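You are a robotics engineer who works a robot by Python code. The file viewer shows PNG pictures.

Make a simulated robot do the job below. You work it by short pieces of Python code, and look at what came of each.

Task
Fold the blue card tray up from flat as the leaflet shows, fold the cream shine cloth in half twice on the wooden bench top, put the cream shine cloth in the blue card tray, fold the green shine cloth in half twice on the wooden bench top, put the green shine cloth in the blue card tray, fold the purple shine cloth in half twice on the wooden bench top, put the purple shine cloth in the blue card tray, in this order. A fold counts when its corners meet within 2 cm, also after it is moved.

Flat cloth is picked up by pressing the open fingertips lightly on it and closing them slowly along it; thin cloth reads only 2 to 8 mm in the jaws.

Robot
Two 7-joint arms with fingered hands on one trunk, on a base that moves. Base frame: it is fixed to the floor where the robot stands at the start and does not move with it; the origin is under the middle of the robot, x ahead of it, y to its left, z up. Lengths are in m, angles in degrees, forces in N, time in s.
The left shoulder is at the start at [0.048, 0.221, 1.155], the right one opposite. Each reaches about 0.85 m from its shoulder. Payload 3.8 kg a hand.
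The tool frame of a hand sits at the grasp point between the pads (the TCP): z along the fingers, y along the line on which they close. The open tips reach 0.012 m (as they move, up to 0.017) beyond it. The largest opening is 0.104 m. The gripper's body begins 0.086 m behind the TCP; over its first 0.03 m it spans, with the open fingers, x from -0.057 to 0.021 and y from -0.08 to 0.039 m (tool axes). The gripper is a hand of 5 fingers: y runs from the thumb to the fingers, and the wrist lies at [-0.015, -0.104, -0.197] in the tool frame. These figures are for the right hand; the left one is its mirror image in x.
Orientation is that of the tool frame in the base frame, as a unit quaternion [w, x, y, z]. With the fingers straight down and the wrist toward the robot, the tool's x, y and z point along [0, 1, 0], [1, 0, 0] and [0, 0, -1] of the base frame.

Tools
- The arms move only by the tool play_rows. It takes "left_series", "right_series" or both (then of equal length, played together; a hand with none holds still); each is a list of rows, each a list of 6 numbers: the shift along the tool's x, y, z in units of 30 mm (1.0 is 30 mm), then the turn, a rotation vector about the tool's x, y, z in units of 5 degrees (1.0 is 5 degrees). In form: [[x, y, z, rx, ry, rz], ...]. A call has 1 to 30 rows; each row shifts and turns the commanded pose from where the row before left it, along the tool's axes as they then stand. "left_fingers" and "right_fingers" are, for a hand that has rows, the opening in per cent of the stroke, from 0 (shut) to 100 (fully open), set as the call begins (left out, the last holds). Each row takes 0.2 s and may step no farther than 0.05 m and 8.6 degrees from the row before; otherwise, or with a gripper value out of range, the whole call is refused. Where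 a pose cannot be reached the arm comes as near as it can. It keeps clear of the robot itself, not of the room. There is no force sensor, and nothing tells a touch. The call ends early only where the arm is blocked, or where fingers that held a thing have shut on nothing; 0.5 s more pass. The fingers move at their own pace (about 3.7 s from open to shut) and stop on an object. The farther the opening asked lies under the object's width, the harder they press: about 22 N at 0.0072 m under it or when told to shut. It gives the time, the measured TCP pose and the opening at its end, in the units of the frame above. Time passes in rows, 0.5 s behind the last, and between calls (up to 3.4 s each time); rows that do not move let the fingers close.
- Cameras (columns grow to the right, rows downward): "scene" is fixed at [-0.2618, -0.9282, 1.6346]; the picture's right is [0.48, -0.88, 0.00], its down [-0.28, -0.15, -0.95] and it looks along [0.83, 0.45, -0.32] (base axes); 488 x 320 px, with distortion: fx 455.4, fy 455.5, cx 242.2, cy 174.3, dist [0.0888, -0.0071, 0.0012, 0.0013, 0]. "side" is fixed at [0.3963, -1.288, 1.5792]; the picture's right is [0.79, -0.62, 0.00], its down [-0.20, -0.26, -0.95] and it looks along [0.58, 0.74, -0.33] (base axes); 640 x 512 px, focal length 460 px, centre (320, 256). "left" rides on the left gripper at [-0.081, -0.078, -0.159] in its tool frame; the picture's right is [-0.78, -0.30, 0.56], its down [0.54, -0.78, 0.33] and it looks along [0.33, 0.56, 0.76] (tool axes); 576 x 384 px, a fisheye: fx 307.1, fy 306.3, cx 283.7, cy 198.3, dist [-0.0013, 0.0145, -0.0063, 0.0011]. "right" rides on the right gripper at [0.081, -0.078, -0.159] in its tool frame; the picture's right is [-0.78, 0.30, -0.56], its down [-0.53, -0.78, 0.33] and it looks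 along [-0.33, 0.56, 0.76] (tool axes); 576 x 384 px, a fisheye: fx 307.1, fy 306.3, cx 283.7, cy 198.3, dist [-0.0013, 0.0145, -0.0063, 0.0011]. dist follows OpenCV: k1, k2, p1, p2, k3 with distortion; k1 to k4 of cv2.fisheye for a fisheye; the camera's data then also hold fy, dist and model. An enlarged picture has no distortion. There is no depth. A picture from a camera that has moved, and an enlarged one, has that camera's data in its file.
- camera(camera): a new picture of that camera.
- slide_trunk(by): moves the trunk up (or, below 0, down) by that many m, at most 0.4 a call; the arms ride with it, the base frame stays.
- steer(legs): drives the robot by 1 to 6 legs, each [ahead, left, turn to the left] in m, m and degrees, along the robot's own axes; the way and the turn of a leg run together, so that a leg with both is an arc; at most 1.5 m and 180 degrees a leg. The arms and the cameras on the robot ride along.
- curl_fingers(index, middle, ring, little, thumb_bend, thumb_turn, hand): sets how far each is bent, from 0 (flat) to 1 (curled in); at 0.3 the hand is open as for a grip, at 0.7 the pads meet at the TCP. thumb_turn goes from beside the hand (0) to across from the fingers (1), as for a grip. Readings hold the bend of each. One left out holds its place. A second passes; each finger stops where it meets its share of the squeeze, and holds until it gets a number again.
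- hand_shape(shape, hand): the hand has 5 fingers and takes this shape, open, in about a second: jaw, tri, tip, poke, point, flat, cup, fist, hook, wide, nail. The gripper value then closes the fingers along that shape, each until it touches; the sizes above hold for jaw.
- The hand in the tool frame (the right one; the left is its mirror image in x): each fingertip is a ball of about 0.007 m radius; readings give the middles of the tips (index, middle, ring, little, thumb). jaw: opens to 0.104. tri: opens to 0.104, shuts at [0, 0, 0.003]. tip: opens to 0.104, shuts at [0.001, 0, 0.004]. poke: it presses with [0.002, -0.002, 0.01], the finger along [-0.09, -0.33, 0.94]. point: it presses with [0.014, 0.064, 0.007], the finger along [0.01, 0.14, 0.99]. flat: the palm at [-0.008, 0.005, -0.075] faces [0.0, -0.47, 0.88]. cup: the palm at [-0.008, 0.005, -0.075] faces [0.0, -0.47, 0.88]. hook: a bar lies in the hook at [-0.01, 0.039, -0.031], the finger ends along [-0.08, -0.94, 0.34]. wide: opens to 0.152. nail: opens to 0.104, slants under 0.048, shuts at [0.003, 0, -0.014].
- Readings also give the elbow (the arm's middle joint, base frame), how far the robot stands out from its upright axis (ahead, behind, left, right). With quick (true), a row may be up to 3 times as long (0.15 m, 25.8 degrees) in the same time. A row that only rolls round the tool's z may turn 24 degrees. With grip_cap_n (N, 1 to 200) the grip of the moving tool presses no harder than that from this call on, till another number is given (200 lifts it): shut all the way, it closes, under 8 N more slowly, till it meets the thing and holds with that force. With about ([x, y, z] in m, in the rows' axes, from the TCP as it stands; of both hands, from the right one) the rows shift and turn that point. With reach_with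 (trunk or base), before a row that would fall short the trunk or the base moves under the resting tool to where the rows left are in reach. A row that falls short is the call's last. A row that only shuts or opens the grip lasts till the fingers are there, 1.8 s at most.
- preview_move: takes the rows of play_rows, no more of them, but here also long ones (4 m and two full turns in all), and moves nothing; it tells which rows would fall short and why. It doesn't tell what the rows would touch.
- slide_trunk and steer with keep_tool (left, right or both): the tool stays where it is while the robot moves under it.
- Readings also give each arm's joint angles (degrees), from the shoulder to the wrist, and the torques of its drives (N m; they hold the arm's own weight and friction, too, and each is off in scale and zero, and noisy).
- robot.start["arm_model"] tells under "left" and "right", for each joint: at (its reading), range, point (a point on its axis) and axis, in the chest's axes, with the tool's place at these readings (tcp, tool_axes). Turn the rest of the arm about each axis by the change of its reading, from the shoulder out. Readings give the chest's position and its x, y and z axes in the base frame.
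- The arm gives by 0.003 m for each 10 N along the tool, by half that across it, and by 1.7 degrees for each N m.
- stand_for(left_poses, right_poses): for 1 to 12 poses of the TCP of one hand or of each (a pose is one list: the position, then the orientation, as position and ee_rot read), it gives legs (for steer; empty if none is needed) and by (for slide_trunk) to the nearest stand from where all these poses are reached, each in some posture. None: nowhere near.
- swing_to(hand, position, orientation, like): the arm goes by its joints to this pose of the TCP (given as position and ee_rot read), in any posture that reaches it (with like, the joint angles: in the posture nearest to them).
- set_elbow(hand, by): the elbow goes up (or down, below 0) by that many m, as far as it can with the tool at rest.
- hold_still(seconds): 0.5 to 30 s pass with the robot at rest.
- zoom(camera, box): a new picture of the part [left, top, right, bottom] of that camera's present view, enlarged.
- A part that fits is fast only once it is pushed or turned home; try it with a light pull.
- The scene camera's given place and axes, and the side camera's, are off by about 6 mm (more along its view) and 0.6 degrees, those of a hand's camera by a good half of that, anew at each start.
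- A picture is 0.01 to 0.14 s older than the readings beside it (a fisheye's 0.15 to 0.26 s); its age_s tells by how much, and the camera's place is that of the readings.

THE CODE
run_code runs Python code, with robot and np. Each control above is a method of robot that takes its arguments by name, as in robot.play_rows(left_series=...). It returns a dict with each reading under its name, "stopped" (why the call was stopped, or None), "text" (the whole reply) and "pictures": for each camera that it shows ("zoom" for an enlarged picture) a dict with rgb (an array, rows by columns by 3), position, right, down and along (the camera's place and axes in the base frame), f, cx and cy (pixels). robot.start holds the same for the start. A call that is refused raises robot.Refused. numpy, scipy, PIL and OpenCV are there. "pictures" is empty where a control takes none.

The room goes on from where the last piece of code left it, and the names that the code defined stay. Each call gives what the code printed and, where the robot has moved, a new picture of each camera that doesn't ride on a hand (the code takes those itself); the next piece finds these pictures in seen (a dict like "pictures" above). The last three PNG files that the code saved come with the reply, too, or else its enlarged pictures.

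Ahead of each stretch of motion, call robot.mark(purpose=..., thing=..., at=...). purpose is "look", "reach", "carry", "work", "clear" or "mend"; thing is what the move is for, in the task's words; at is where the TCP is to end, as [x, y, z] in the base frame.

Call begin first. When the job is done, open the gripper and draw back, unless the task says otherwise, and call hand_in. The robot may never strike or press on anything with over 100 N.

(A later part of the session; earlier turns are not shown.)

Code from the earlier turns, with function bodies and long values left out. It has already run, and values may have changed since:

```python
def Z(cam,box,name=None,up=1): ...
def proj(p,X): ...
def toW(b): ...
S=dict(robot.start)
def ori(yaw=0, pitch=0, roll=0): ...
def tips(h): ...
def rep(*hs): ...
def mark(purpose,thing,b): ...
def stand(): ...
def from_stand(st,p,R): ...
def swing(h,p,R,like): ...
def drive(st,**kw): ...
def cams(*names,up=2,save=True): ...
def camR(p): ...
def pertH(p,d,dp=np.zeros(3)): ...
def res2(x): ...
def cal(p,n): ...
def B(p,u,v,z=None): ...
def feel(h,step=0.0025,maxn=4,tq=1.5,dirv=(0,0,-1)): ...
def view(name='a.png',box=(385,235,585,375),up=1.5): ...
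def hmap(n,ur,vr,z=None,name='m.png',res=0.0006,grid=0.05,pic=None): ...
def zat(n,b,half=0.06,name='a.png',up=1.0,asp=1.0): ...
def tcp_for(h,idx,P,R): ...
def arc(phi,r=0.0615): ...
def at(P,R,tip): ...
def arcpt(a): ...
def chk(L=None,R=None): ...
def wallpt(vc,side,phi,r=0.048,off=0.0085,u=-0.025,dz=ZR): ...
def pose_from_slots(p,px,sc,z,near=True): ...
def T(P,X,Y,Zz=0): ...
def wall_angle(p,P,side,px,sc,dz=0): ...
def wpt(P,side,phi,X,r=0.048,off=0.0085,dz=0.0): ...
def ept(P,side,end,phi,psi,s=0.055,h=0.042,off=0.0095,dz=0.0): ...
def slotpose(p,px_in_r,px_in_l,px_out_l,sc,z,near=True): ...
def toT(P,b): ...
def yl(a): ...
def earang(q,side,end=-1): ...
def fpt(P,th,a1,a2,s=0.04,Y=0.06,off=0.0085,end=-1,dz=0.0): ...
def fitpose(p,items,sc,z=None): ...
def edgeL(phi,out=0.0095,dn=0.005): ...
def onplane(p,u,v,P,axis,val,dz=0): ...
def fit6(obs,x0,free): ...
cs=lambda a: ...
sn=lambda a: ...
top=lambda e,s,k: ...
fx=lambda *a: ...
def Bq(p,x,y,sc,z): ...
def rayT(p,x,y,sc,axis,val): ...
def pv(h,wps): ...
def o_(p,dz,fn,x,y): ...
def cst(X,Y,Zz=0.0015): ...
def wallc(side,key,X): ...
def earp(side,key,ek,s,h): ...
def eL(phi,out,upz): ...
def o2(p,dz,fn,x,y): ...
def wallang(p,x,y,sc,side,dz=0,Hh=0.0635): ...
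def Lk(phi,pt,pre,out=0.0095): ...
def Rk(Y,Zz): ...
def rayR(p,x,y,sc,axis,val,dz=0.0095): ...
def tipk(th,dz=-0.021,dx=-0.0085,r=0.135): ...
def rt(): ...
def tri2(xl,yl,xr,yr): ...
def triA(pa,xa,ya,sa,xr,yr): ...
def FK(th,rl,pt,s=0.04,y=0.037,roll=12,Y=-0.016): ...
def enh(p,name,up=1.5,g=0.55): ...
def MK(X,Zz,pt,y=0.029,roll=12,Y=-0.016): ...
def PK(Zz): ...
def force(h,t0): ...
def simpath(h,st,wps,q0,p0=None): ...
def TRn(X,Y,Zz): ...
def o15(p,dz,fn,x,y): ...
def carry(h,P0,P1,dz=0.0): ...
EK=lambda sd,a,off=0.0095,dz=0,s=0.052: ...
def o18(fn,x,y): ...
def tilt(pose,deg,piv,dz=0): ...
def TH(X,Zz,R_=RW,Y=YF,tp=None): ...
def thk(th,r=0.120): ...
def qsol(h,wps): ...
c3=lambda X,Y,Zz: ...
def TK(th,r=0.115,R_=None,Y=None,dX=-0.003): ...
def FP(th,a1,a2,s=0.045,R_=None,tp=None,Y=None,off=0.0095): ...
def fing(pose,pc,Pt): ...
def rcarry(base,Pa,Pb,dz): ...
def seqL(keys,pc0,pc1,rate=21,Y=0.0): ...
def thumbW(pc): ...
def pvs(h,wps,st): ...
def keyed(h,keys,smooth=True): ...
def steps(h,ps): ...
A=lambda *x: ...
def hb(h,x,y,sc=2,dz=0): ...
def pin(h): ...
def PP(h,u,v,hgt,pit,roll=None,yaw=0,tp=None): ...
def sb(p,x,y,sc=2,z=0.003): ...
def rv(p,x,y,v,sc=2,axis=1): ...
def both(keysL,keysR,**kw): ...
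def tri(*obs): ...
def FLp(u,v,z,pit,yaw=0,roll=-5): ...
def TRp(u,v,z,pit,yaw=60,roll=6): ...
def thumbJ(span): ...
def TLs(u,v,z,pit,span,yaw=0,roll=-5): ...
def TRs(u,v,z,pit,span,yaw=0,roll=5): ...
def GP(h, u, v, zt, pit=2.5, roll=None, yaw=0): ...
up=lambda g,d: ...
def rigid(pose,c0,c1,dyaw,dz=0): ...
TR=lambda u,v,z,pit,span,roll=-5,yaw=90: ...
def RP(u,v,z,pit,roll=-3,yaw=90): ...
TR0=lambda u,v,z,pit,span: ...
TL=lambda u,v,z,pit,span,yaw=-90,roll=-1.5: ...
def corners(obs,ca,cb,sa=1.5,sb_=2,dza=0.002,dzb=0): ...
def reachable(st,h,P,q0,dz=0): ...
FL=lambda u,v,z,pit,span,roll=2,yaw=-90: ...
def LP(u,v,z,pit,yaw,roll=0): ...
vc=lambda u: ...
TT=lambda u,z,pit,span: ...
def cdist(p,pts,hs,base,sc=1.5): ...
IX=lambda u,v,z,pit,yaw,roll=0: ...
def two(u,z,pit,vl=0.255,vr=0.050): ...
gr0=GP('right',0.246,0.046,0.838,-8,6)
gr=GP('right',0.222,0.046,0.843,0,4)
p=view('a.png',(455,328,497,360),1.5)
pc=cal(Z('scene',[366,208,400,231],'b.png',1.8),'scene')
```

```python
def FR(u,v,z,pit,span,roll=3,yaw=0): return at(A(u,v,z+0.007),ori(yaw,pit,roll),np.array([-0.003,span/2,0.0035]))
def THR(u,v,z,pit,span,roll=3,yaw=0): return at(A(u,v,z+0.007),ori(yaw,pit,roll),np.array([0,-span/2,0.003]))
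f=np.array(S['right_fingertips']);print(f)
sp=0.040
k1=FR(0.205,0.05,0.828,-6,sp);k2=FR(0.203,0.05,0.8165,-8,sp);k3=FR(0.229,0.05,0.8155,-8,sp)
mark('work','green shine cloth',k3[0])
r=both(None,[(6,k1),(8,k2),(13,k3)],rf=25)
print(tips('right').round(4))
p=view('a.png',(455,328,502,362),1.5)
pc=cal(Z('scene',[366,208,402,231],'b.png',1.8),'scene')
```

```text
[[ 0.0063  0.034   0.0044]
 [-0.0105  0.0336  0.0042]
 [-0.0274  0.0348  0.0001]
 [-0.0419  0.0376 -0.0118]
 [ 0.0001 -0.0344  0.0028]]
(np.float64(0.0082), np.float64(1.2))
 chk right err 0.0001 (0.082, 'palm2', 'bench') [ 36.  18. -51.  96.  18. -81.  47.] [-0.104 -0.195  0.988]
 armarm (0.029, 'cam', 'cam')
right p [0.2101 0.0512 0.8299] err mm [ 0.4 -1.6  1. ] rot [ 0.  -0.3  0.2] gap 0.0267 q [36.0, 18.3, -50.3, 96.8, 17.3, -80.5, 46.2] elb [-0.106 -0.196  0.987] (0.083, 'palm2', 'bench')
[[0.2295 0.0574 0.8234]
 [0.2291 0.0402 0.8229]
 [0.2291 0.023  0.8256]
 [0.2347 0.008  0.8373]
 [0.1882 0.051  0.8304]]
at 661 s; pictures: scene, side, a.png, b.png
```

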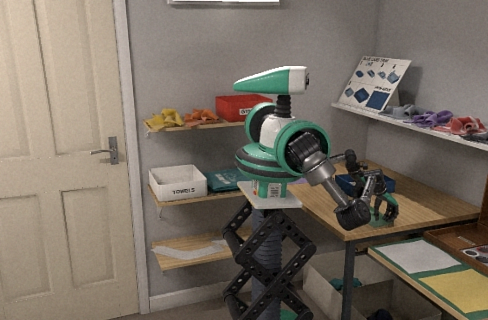

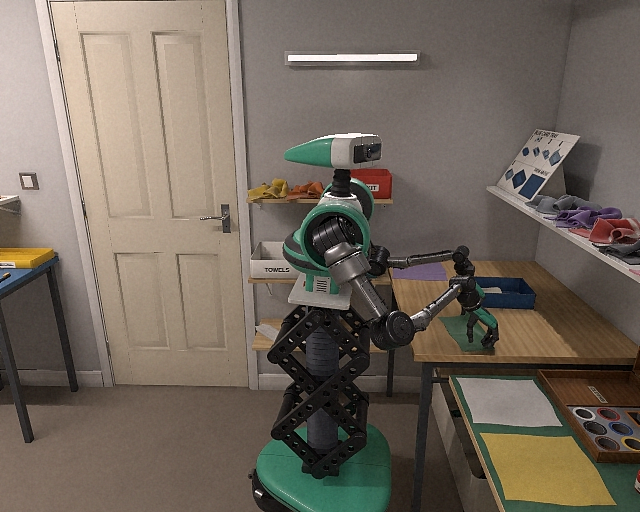

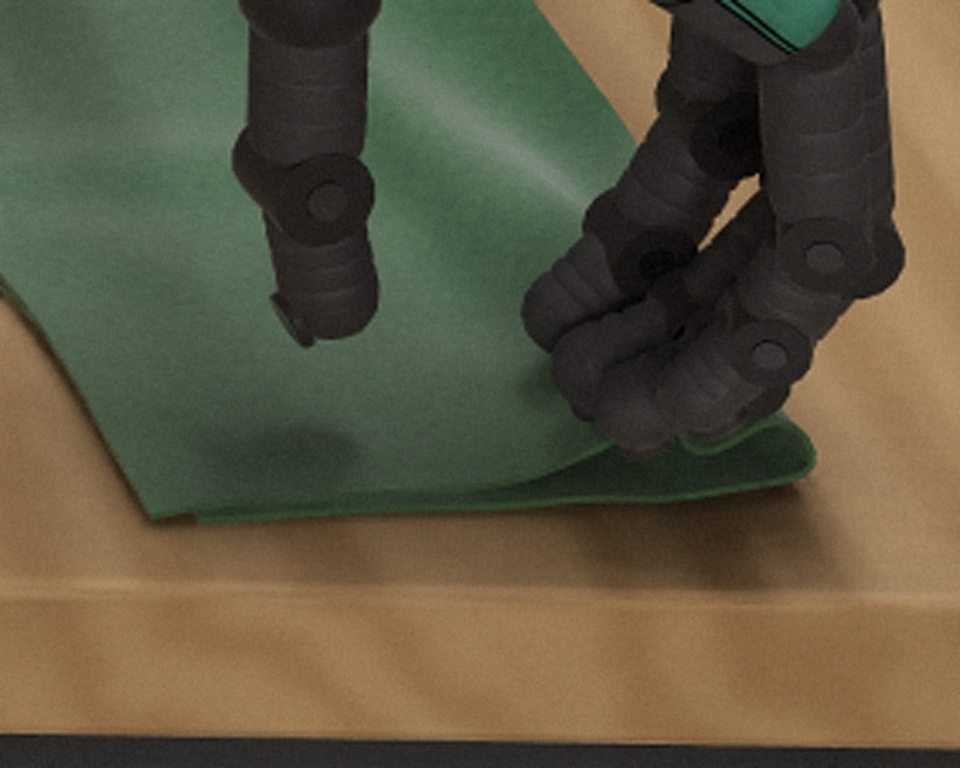

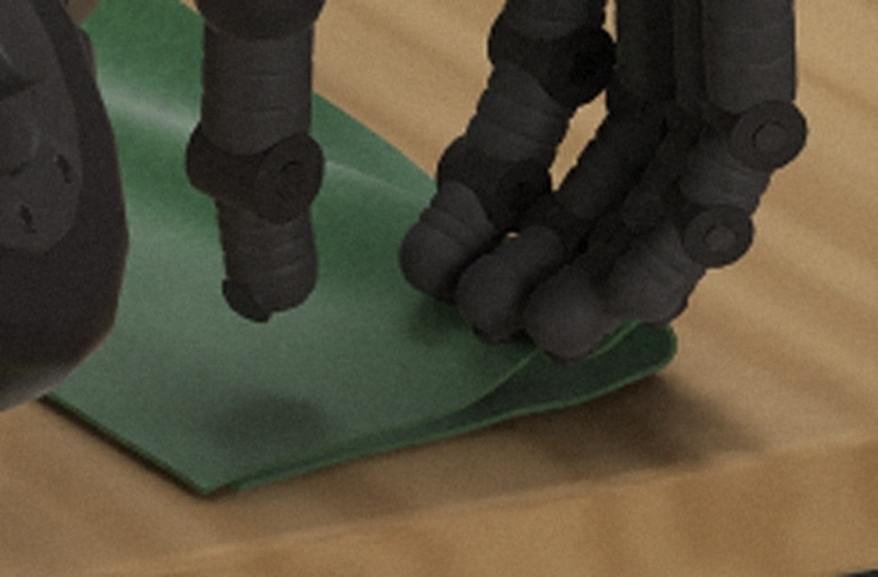

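```python
sp=0.0415
k3=FR(0.245,0.05,0.812,-4,sp)
mark('work','green shine cloth',k3[0])
r=both(None,[(5,k3)])
print(tips('right').round(4))
p=view('a.png',(455,328,502,362),1.5)
pc=cal(Z('scene',[366,208,402,231],'b.png',1.8),'scene')
```

```text
(np.float64(0.0041), np.float64(1.0))
 chk right err 0.0001 (0.078, 'palm2', 'bench') [ 36.  18. -51.  95.  14. -76.  47.] [-0.107 -0.194  0.986]
 armarm (0.029, 'cam', 'cam')
right p [0.2244 0.0514 0.8254] err mm [-0.1 -1.4  1.3] rot [-0.1 -0.2  0.3] gap 0.0267 q [36.4, 18.7, -51.9, 95.4, 14.7, -76.0, 47.6] elb [-0.105 -0.198  0.989] (0.079, 'palm2', 'bench')
[[0.2442 0.0577 0.8202]
 [0.2439 0.0405 0.8197]
 [0.2437 0.0233 0.8225]
 [0.2485 0.0083 0.8345]
 [0.2025 0.0513 0.8245]]
at 663 s; pictures: scene, side, a.png, b.png
```

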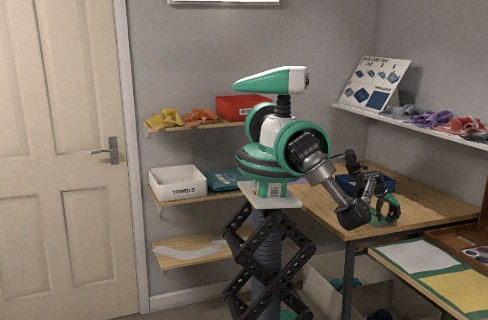

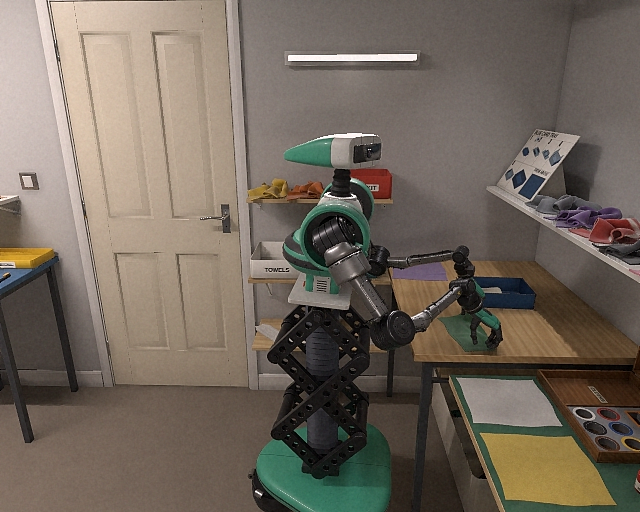

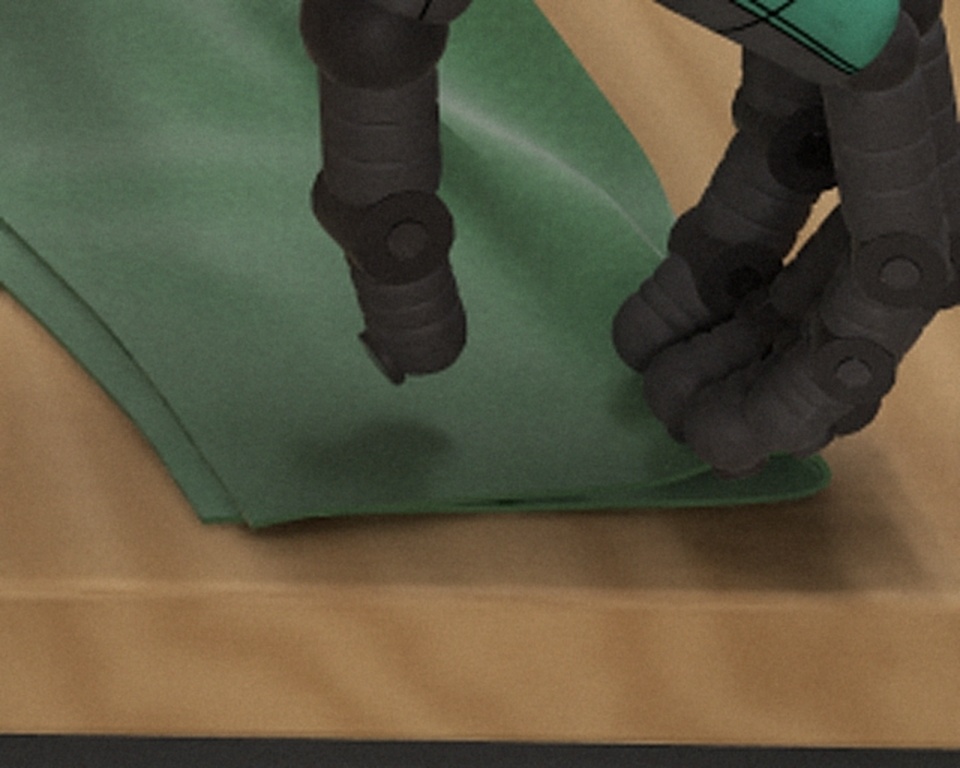

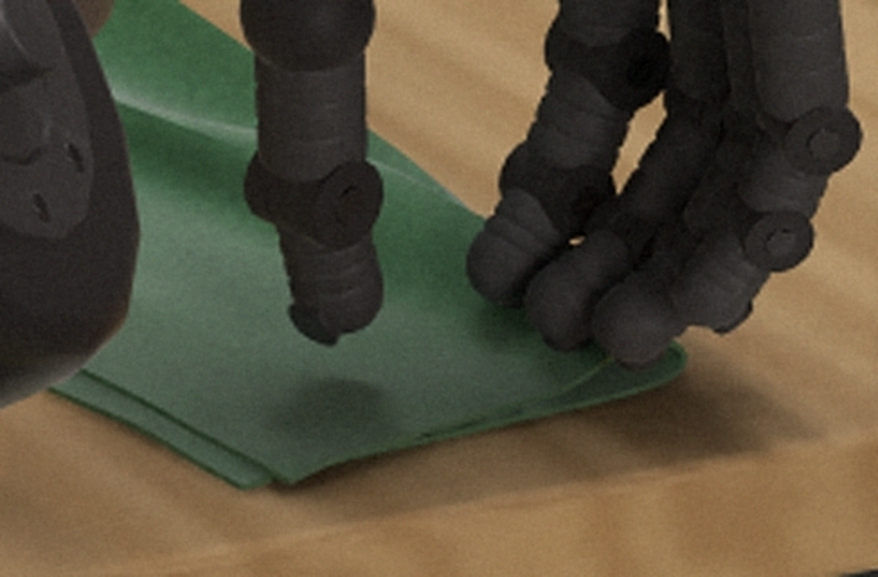

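```python
k1=FR(0.2385,0.05,0.8125,-4,sp);k2=FR(0.237,0.05,0.835,-4,sp)
mark('work','green shine cloth',k2[0])
r=both(None,[(3,k1),(7,k2)])
p=view('a.png',(440,305,505,362),1.5)
pc=cal(Z('scene',[366,208,402,231],'b.png',1.8),'scene')
hp=cams('left','right',up=1.5)
```

```text
(np.float64(0.0075), np.float64(0.0))
 chk right err 0.0001 (0.078, 'palm2', 'bench') [ 37.  19. -51.  99.  15. -80.  48.] [-0.104 -0.2    0.991]
 armarm (0.029, 'cam', 'cam')
right p [0.217  0.051  0.8478] err mm [ 0.5 -1.8  0.7] rot [-0.  -0.1  0.3] gap 0.0267 q [36.7, 19.4, -50.9, 99.5, 15.5, -80.0, 47.6] elb [-0.105 -0.202  0.991] (0.102, 'palm2', 'bench')
at 665 s; pictures: scene, side, a.png, b.png, h.png
```

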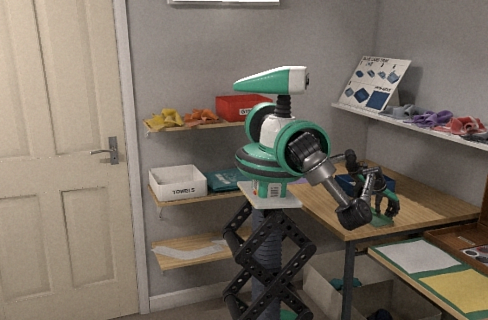

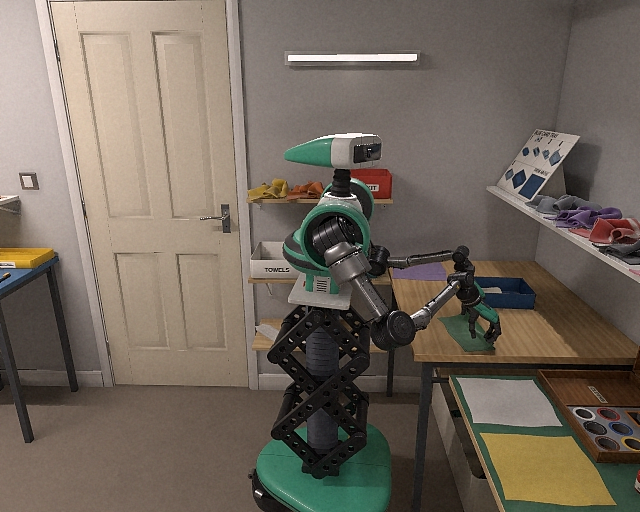

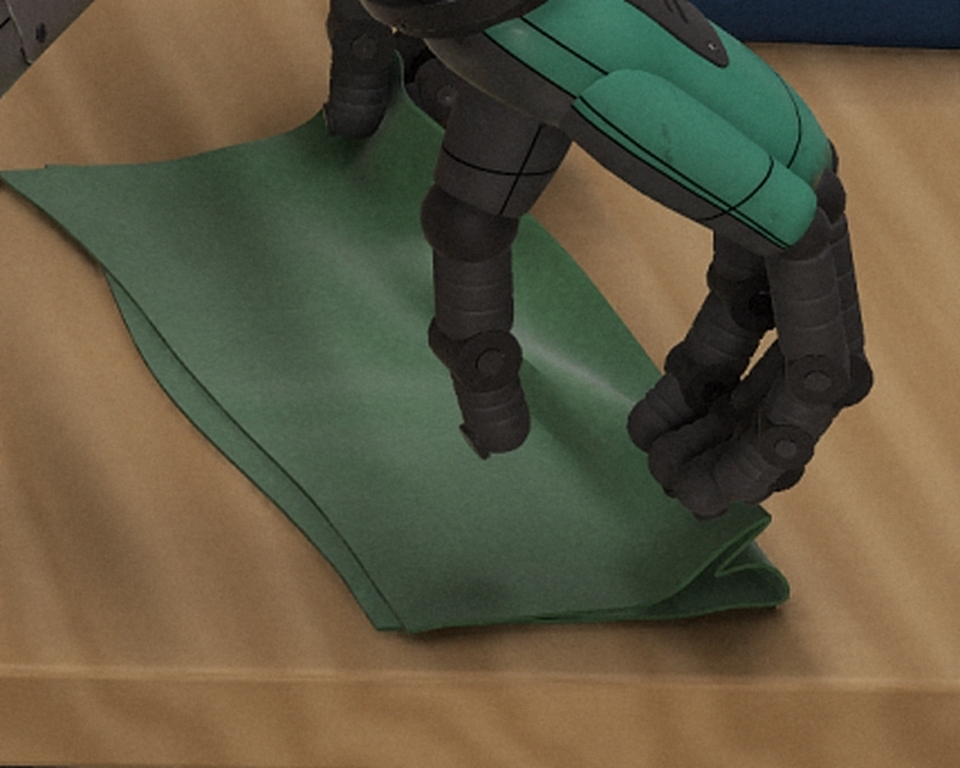

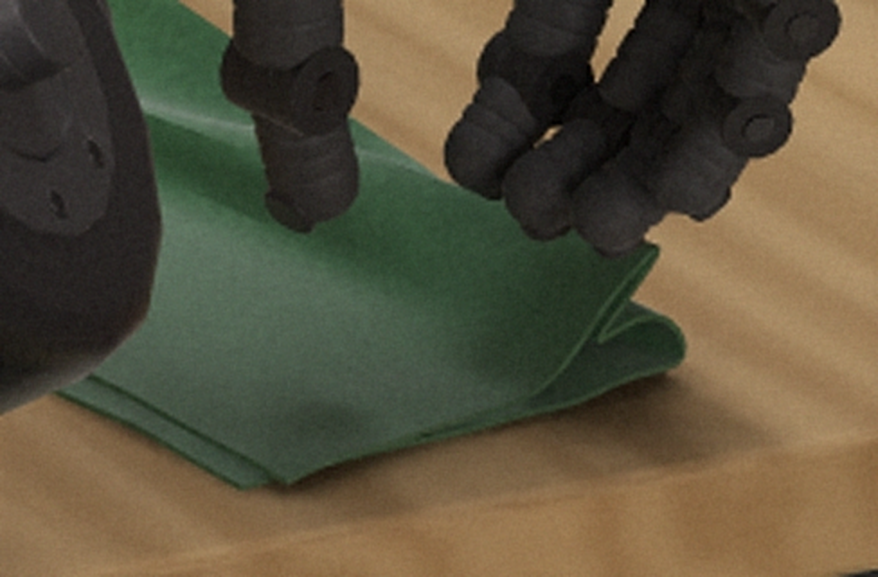

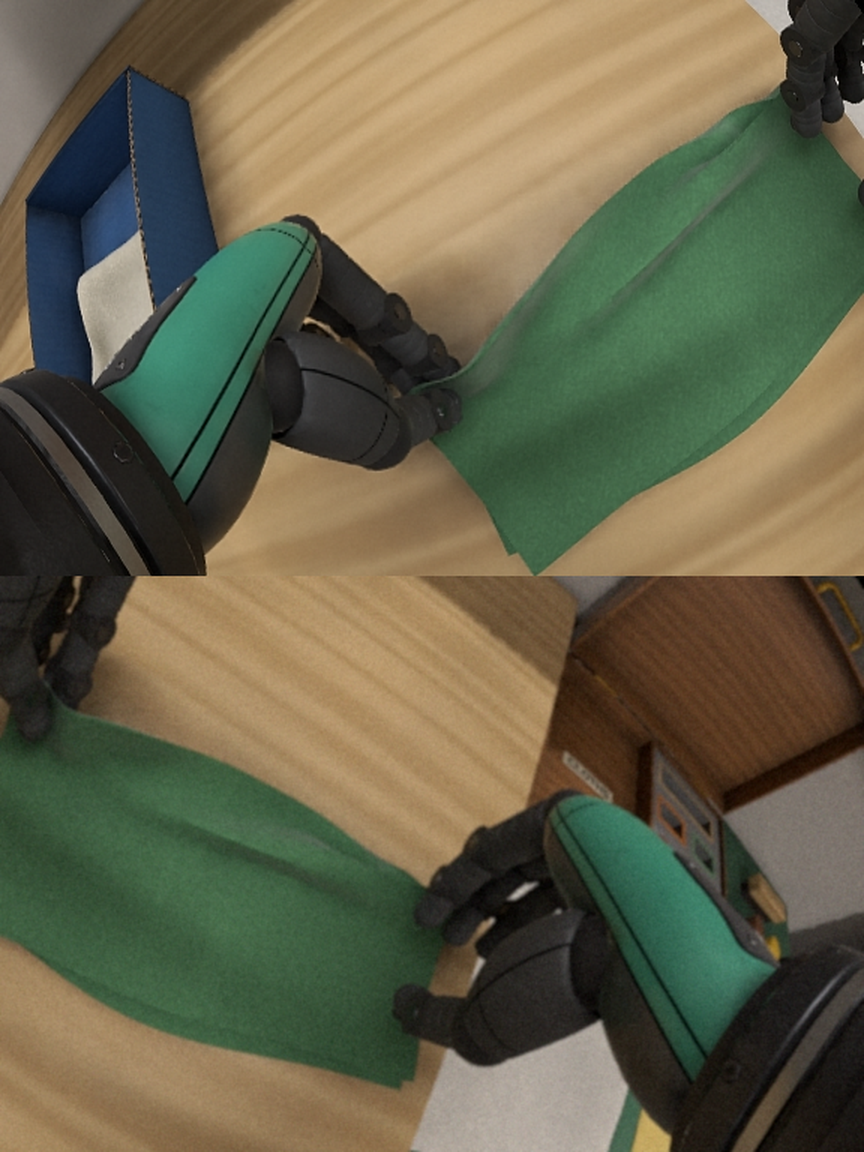

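```python
print(hb('left',537,574,1.5),hb('left',511,555,1.5),tips('left').round(4))
gl=GP('left',0.2465,0.255,0.8145,-8)
mark('clear','green shine cloth',gl[0])
r=both([(6,gl)],None,lf=19)
print(tips('left').round(4))
p=view('a.png',(435,300,500,355),1.5)
hp=cams('left','right',up=1.5)
```

```text
[0.1173 0.259  0.7975] [0.132  0.2662 0.7975] [[0.2231 0.2476 0.8195]
 [0.2239 0.2627 0.8173]
 [0.2234 0.2805 0.8202]
 [0.2648 0.2978 0.8164]
 [0.2124 0.2537 0.8237]]
(np.float64(0.0049), np.float64(2.6))
 chk left err 0.0001 (0.067, 'palm2', 'bench') [ 18.  24. -19. 101.  18. -78.  30.] [-0.121  0.43   0.962]
 armarm (0.027, 'cam', 'cam')
left p [0.247  0.2551 0.8197] err mm [0.5 0.1 1.7] rot [-0.   0.1 -0.2] gap 0.03 q [17.8, 23.9, -18.9, 101.7, 18.3, -78.0, 30.0] elb [-0.12   0.43   0.962] (0.072, 'palm2', 'bench')
[[0.2683 0.2484 0.8127]
 [0.2678 0.2655 0.8117]
 [0.2684 0.2833 0.8132]
 [0.2726 0.299  0.8241]
 [0.2243 0.2554 0.8202]]
at 666 s; pictures: scene, side, a.png, h.png
```

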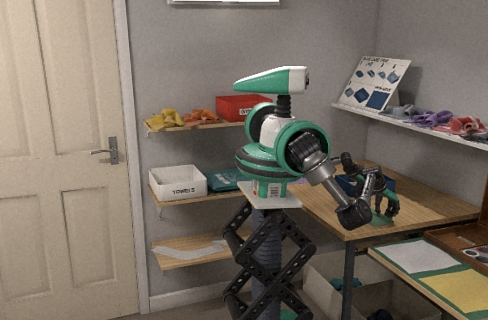

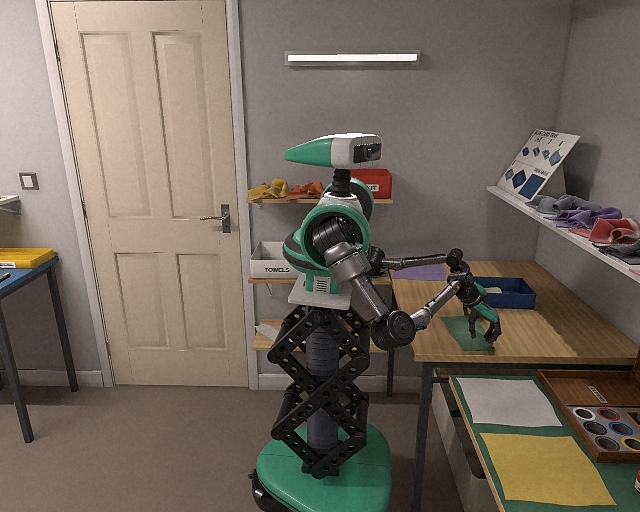

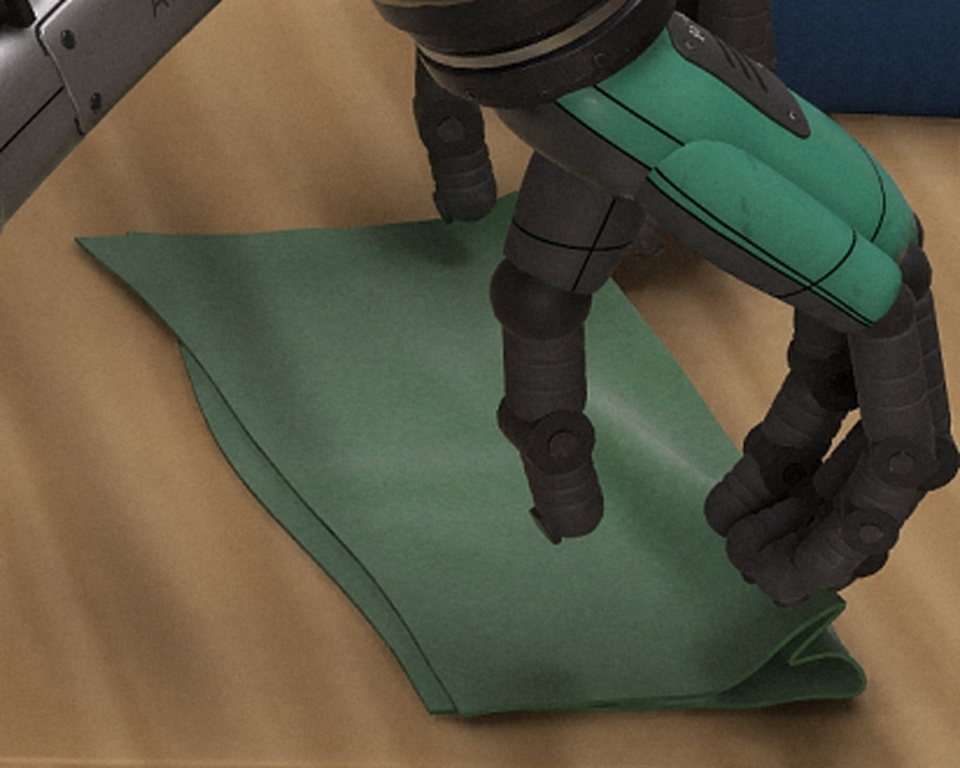

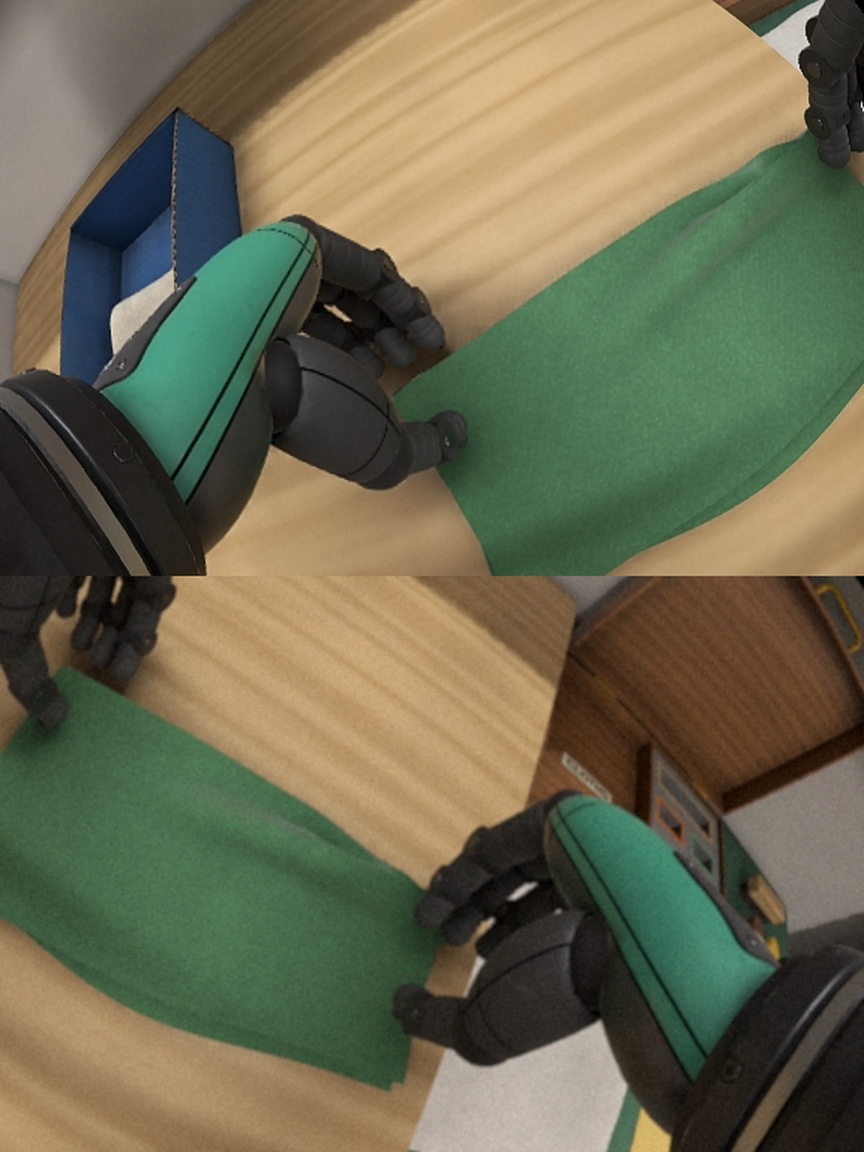

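```python
pr=zat('right',A(0.22,0.25,0.805),0.06,'a.png',1.3)
pl=zat('left',A(0.225,0.25,0.805),0.06,'b.png',1.3)
pc=cal(Z('scene',[345,185,395,228],'c.png',1.8),'scene')
print(sb(p,75,238,1.5,0.002),sb(p,128,233,1.5,0.001),sb(p,430,712,1.5,0.001),sb(p,460,714,1.5,0.002))
```

```text
[0.1288 0.2738 0.7965] [0.1442 0.2793 0.7955] [0.1622 0.03   0.7955] [0.1684 0.0276 0.7965]
at 666 s; pictures: a.png, b.png, c.png
```

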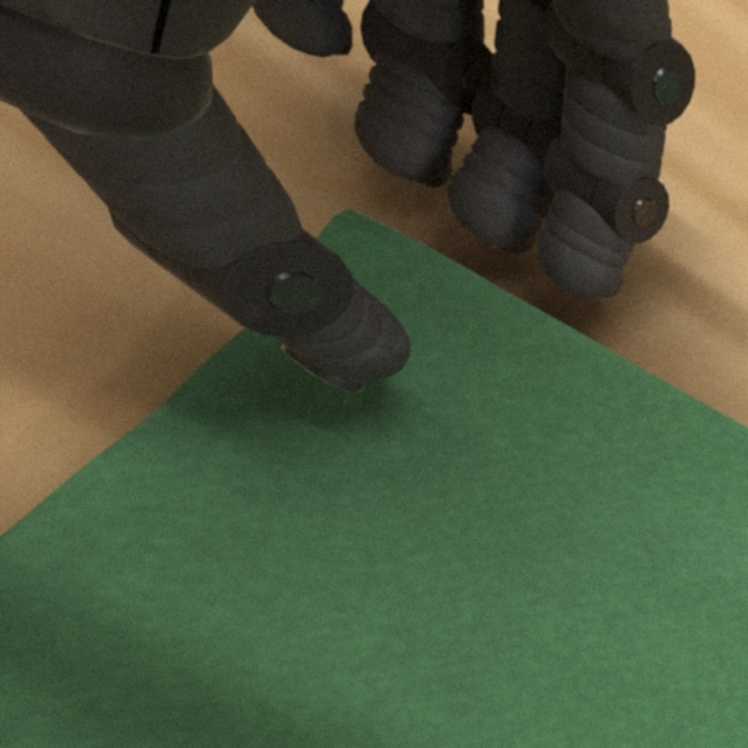

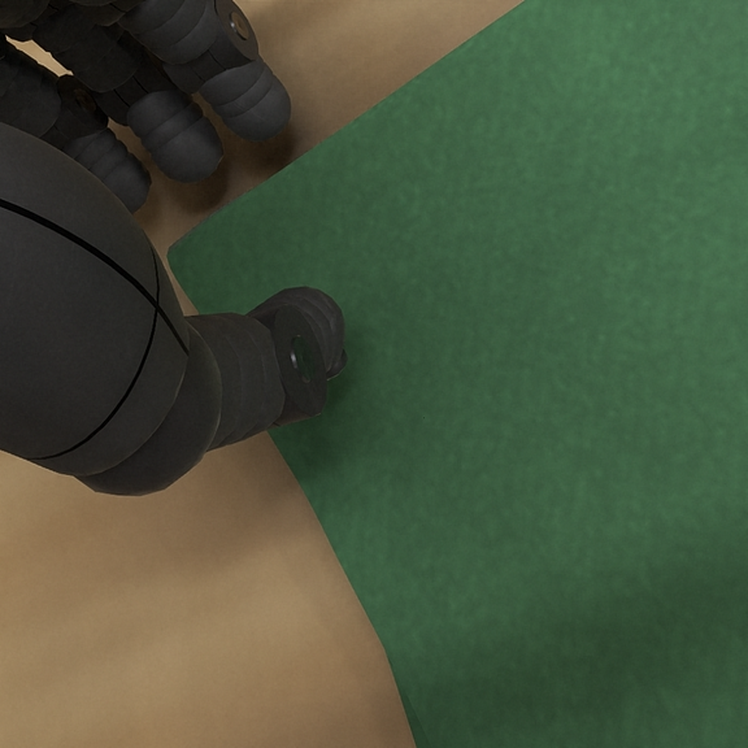

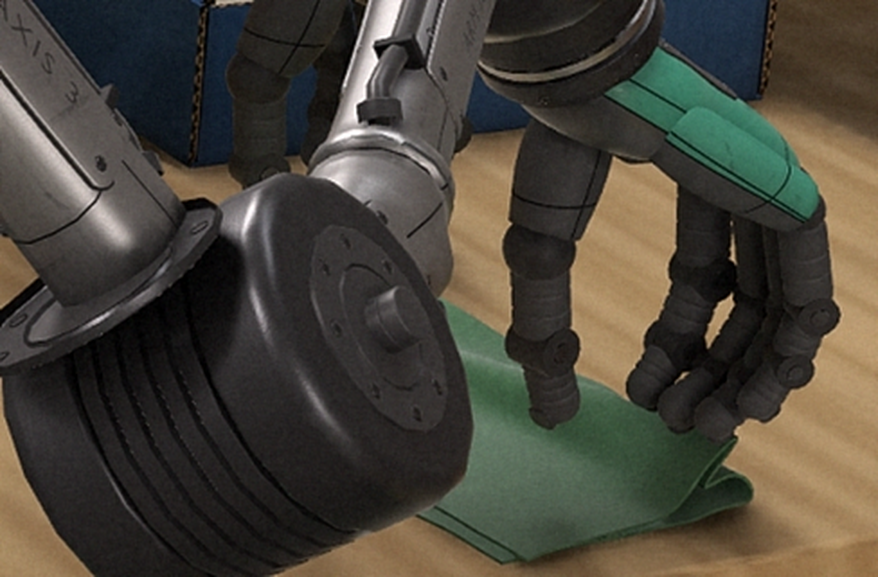

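```python
print(tri((pr,345/1.3,212/1.3,0.007),(pl,170/1.3,250/1.3,0.002)))
print(tri((pr,345/1.3,212/1.3,0.0),(pl,170/1.3,250/1.3,0.0)))
print(np.array(S['left_fingertips']))
```

```text
[0.2515 0.2754 0.8115]
[0.2474 0.2694 0.8261]
[[-0.0062  0.0221  0.0046]
 [ 0.0109  0.0217  0.004 ]
 [ 0.0285  0.022   0.0007]
 [ 0.0431  0.0246 -0.0121]
 [ 0.0005 -0.0225  0.0026]]
at 666 s; pictures: none, as the robot has not moved
```

```python
def THL(u,v,z,pit,span=0.044,roll=-4,yaw=0): return at(A(u,v,z),ori(yaw,pit,roll),np.array([0.0005,-span/2,0.0026]))
k1=THL(0.232,0.249,0.8115,5);k2=THL(0.246,0.251,0.8108,6)
mark('work','green shine cloth',k2[0])
r=both([(4,k1),(8,k2)],None)
print(tips('left').round(4))
p=view('a.png',(435,300,500,355),1.5)
hp=cams('left','right',up=1.5)
```

```text
(np.float64(0.0044), np.float64(4.2))
 chk left err 0.0 (0.07, 'palm2', 'bench') [ 12.  24. -20. 104.   7. -64.  34.] [-0.145  0.433  0.955]
 armarm (0.016, 'cam', 'cam')
left p [0.2688 0.2511 0.8169] err mm [1.2 0.4 1.2] rot [-0.2 -0.3  0.1] gap 0.03 q [12.3, 24.0, -20.1, 104.3, 6.7, -63.4, 34.0] elb [-0.146  0.432  0.955] (0.072, 'palm2', 'bench')
[[0.2912 0.2446 0.8152]
 [0.2909 0.2617 0.8145]
 [0.2909 0.2795 0.8166]
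 [0.2922 0.295  0.8285]
 [0.2467 0.2513 0.8118]]
at 668 s; pictures: scene, side, a.png, h.png
```

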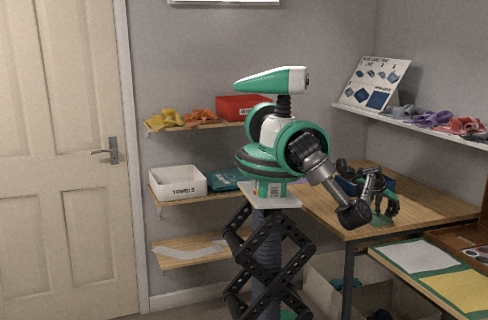

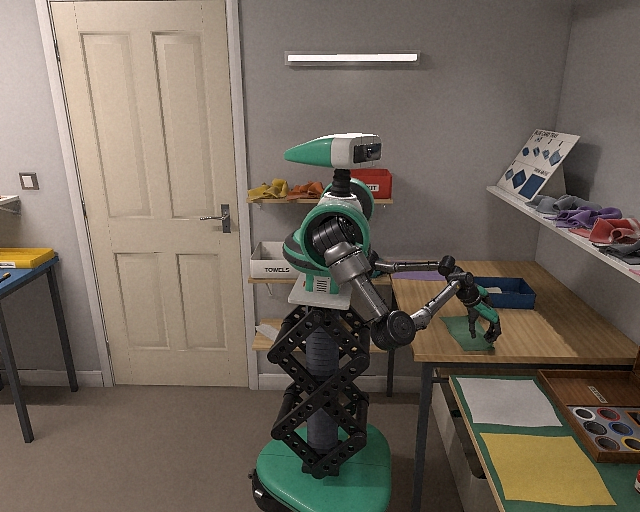

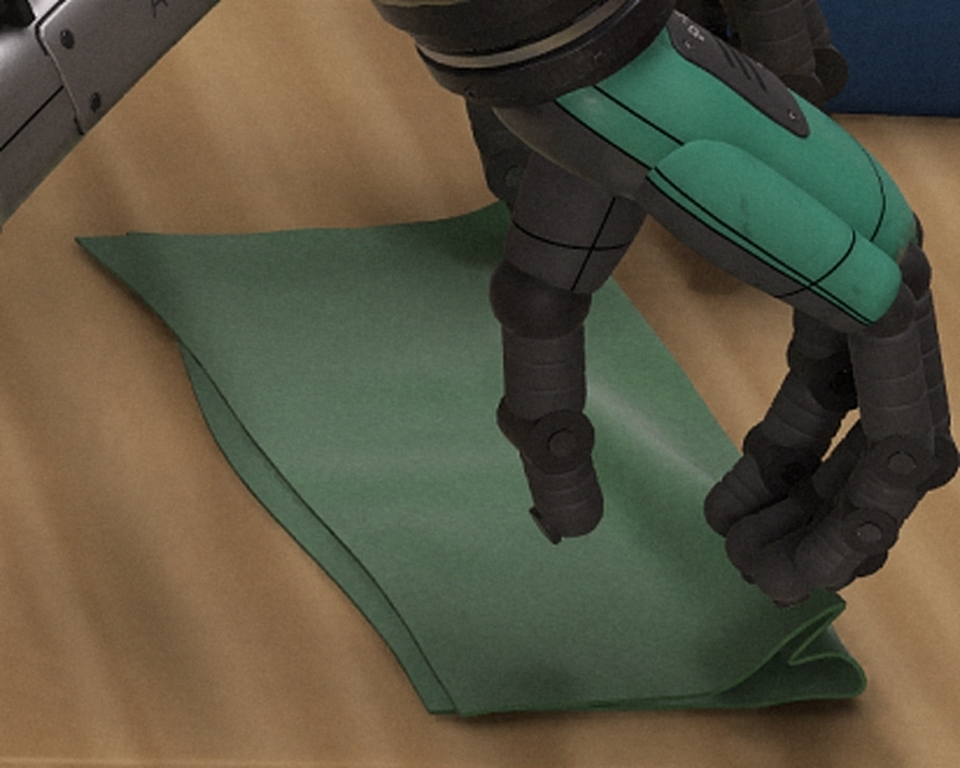

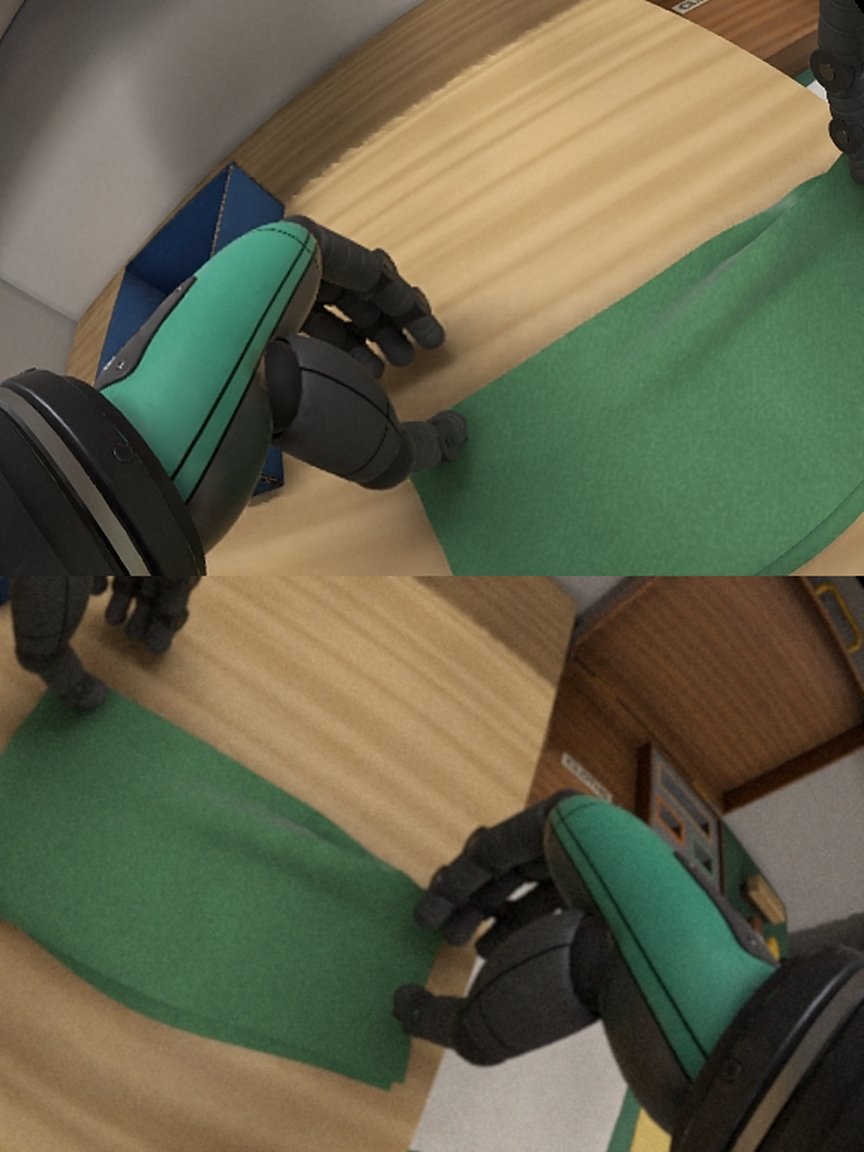

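```python
k0=GP('left',0.250,0.252,0.822,3);k1=GP('left',0.221,0.252,0.818,1);k2=GP('left',0.2185,0.252,0.8055,0.8)
mark('work','green shine cloth',k2[0])
r=both([(2,k0),(5,k1),(9,k2)],None)
print(tips('left').round(4))
p=view('a.png',(435,300,480,335),1.5)
r=both([(3,GP('left',0.225,0.252,0.8055,0.8))],None,lf=11)
print(tips('left').round(4))
p=view('b.png',(435,300,480,335),1.5)
hp=cams('left','right',up=1.5)
```

```text
(np.float64(0.0117), np.float64(1.7))
 chk left err 0.0 (0.063, 'palm2', 'bench') [  6.  26. -19. 111.  10. -68.  35.] [-0.172  0.446  0.954]
 armarm (0.015, 'cam', 'cam')
left p [0.2198 0.2527 0.8103] err mm [1.3 0.7 1.3] rot [ 0.3 -0.2  0.3] gap 0.03 q [6.2, 25.9, -18.6, 111.5, 9.5, -68.6, 34.9] elb [-0.172  0.445  0.953] (0.064, 'palm2', 'bench')
[[0.242  0.2462 0.8067]
 [0.2415 0.2633 0.8057]
 [0.2417 0.2811 0.8074]
 [0.2441 0.2968 0.8188]
 [0.1973 0.2529 0.8073]]
(np.float64(0.0028), np.float64(0.0))
 chk left err 0.0 (0.063, 'palm2', 'bench') [  7.  26. -19. 110.  10. -68.  34.] [-0.167  0.443  0.954]
 armarm (0.021, 'cam', 'cam')
left p [0.2259 0.2522 0.8104] err mm [0.9 0.2 1.4] rot [ 0.1 -0.2  0.3] gap 0.0165 q [7.4, 25.6, -18.7, 110.3, 9.8, -68.5, 34.5] elb [-0.167  0.442  0.953] (0.065, 'palm2', 'bench')
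[[0.2353 0.2463 0.8089]
 [0.2376 0.2632 0.8082]
 [0.2377 0.2803 0.808 ]
 [0.2396 0.2963 0.8179]
 [0.2251 0.2513 0.8117]]
at 671 s; pictures: scene, side, a.png, b.png, h.png
```

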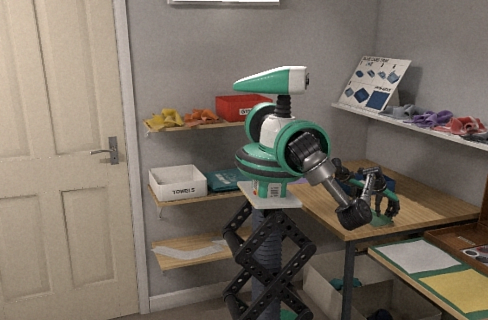

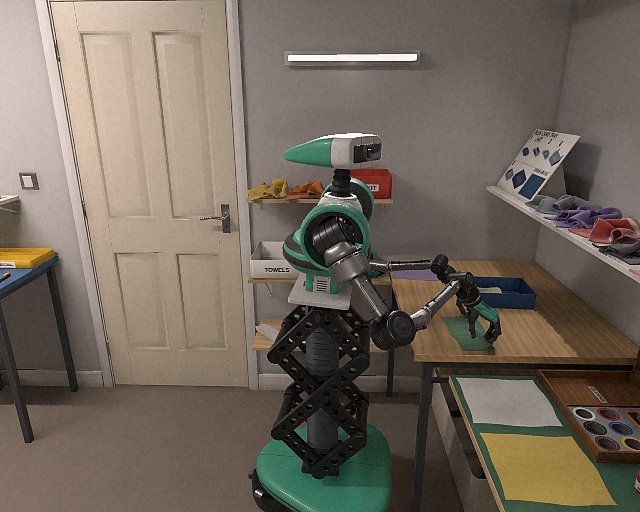

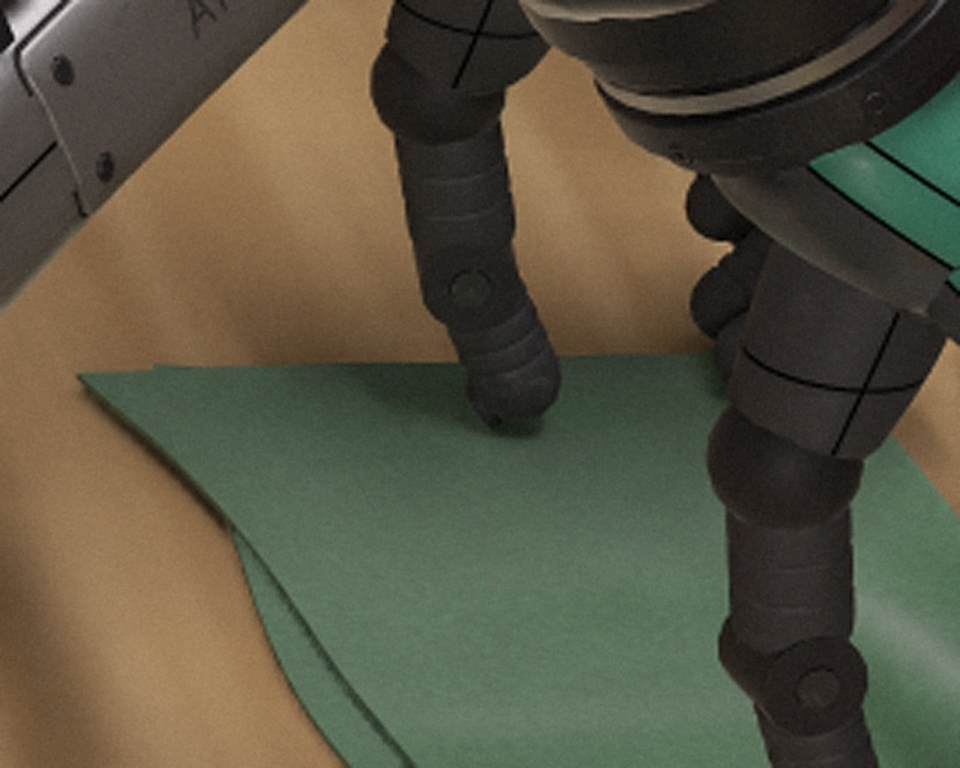

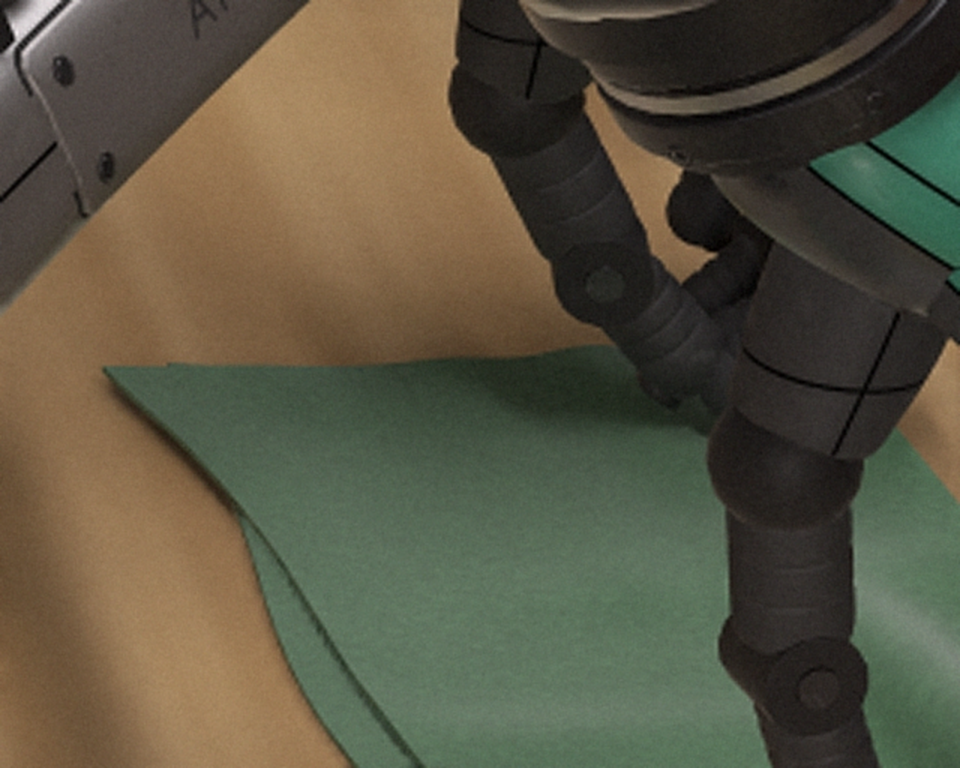

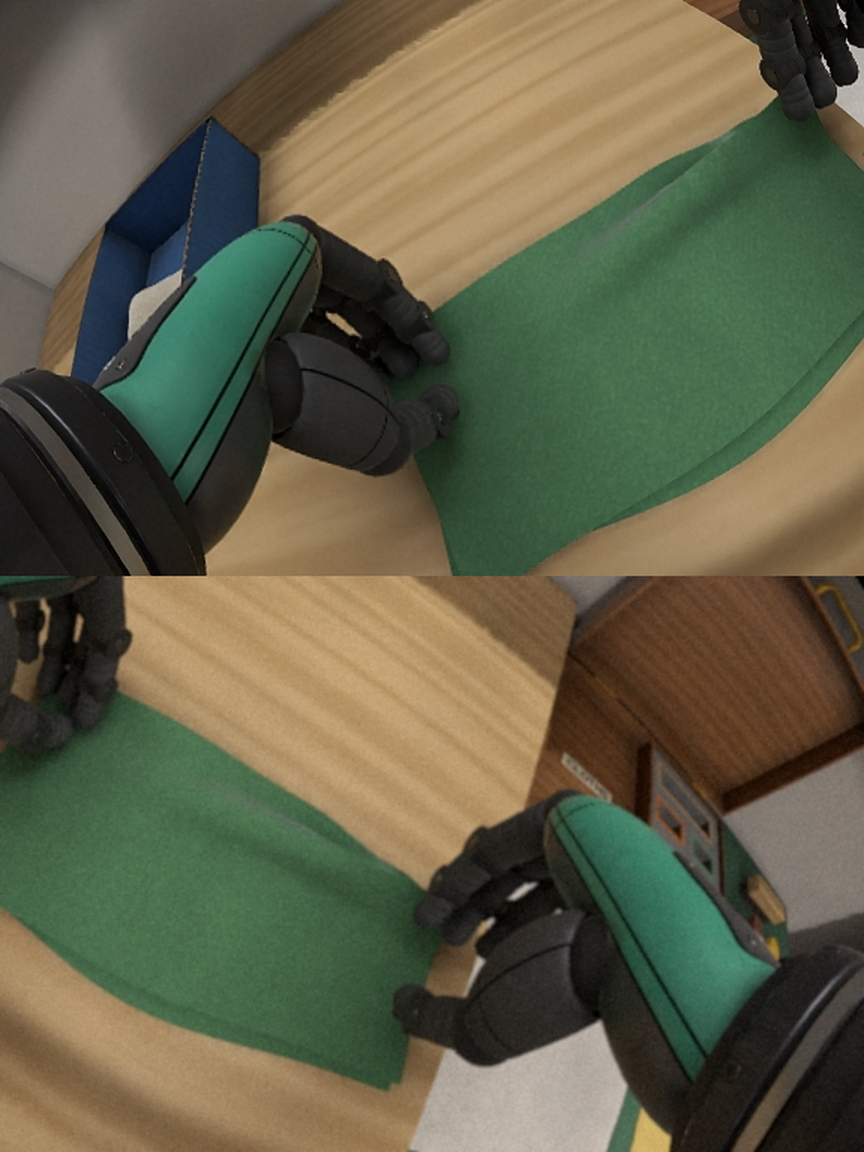

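```python
r=robot.camera(camera='side');print([k for k in r]);print(r['text'][:600])
p=view('b.png',(435,300,480,335),1.5)
```

```text
['stopped', 'text', 'taken', 'pictures']
taken
at 671 s; pictures: b.png
```

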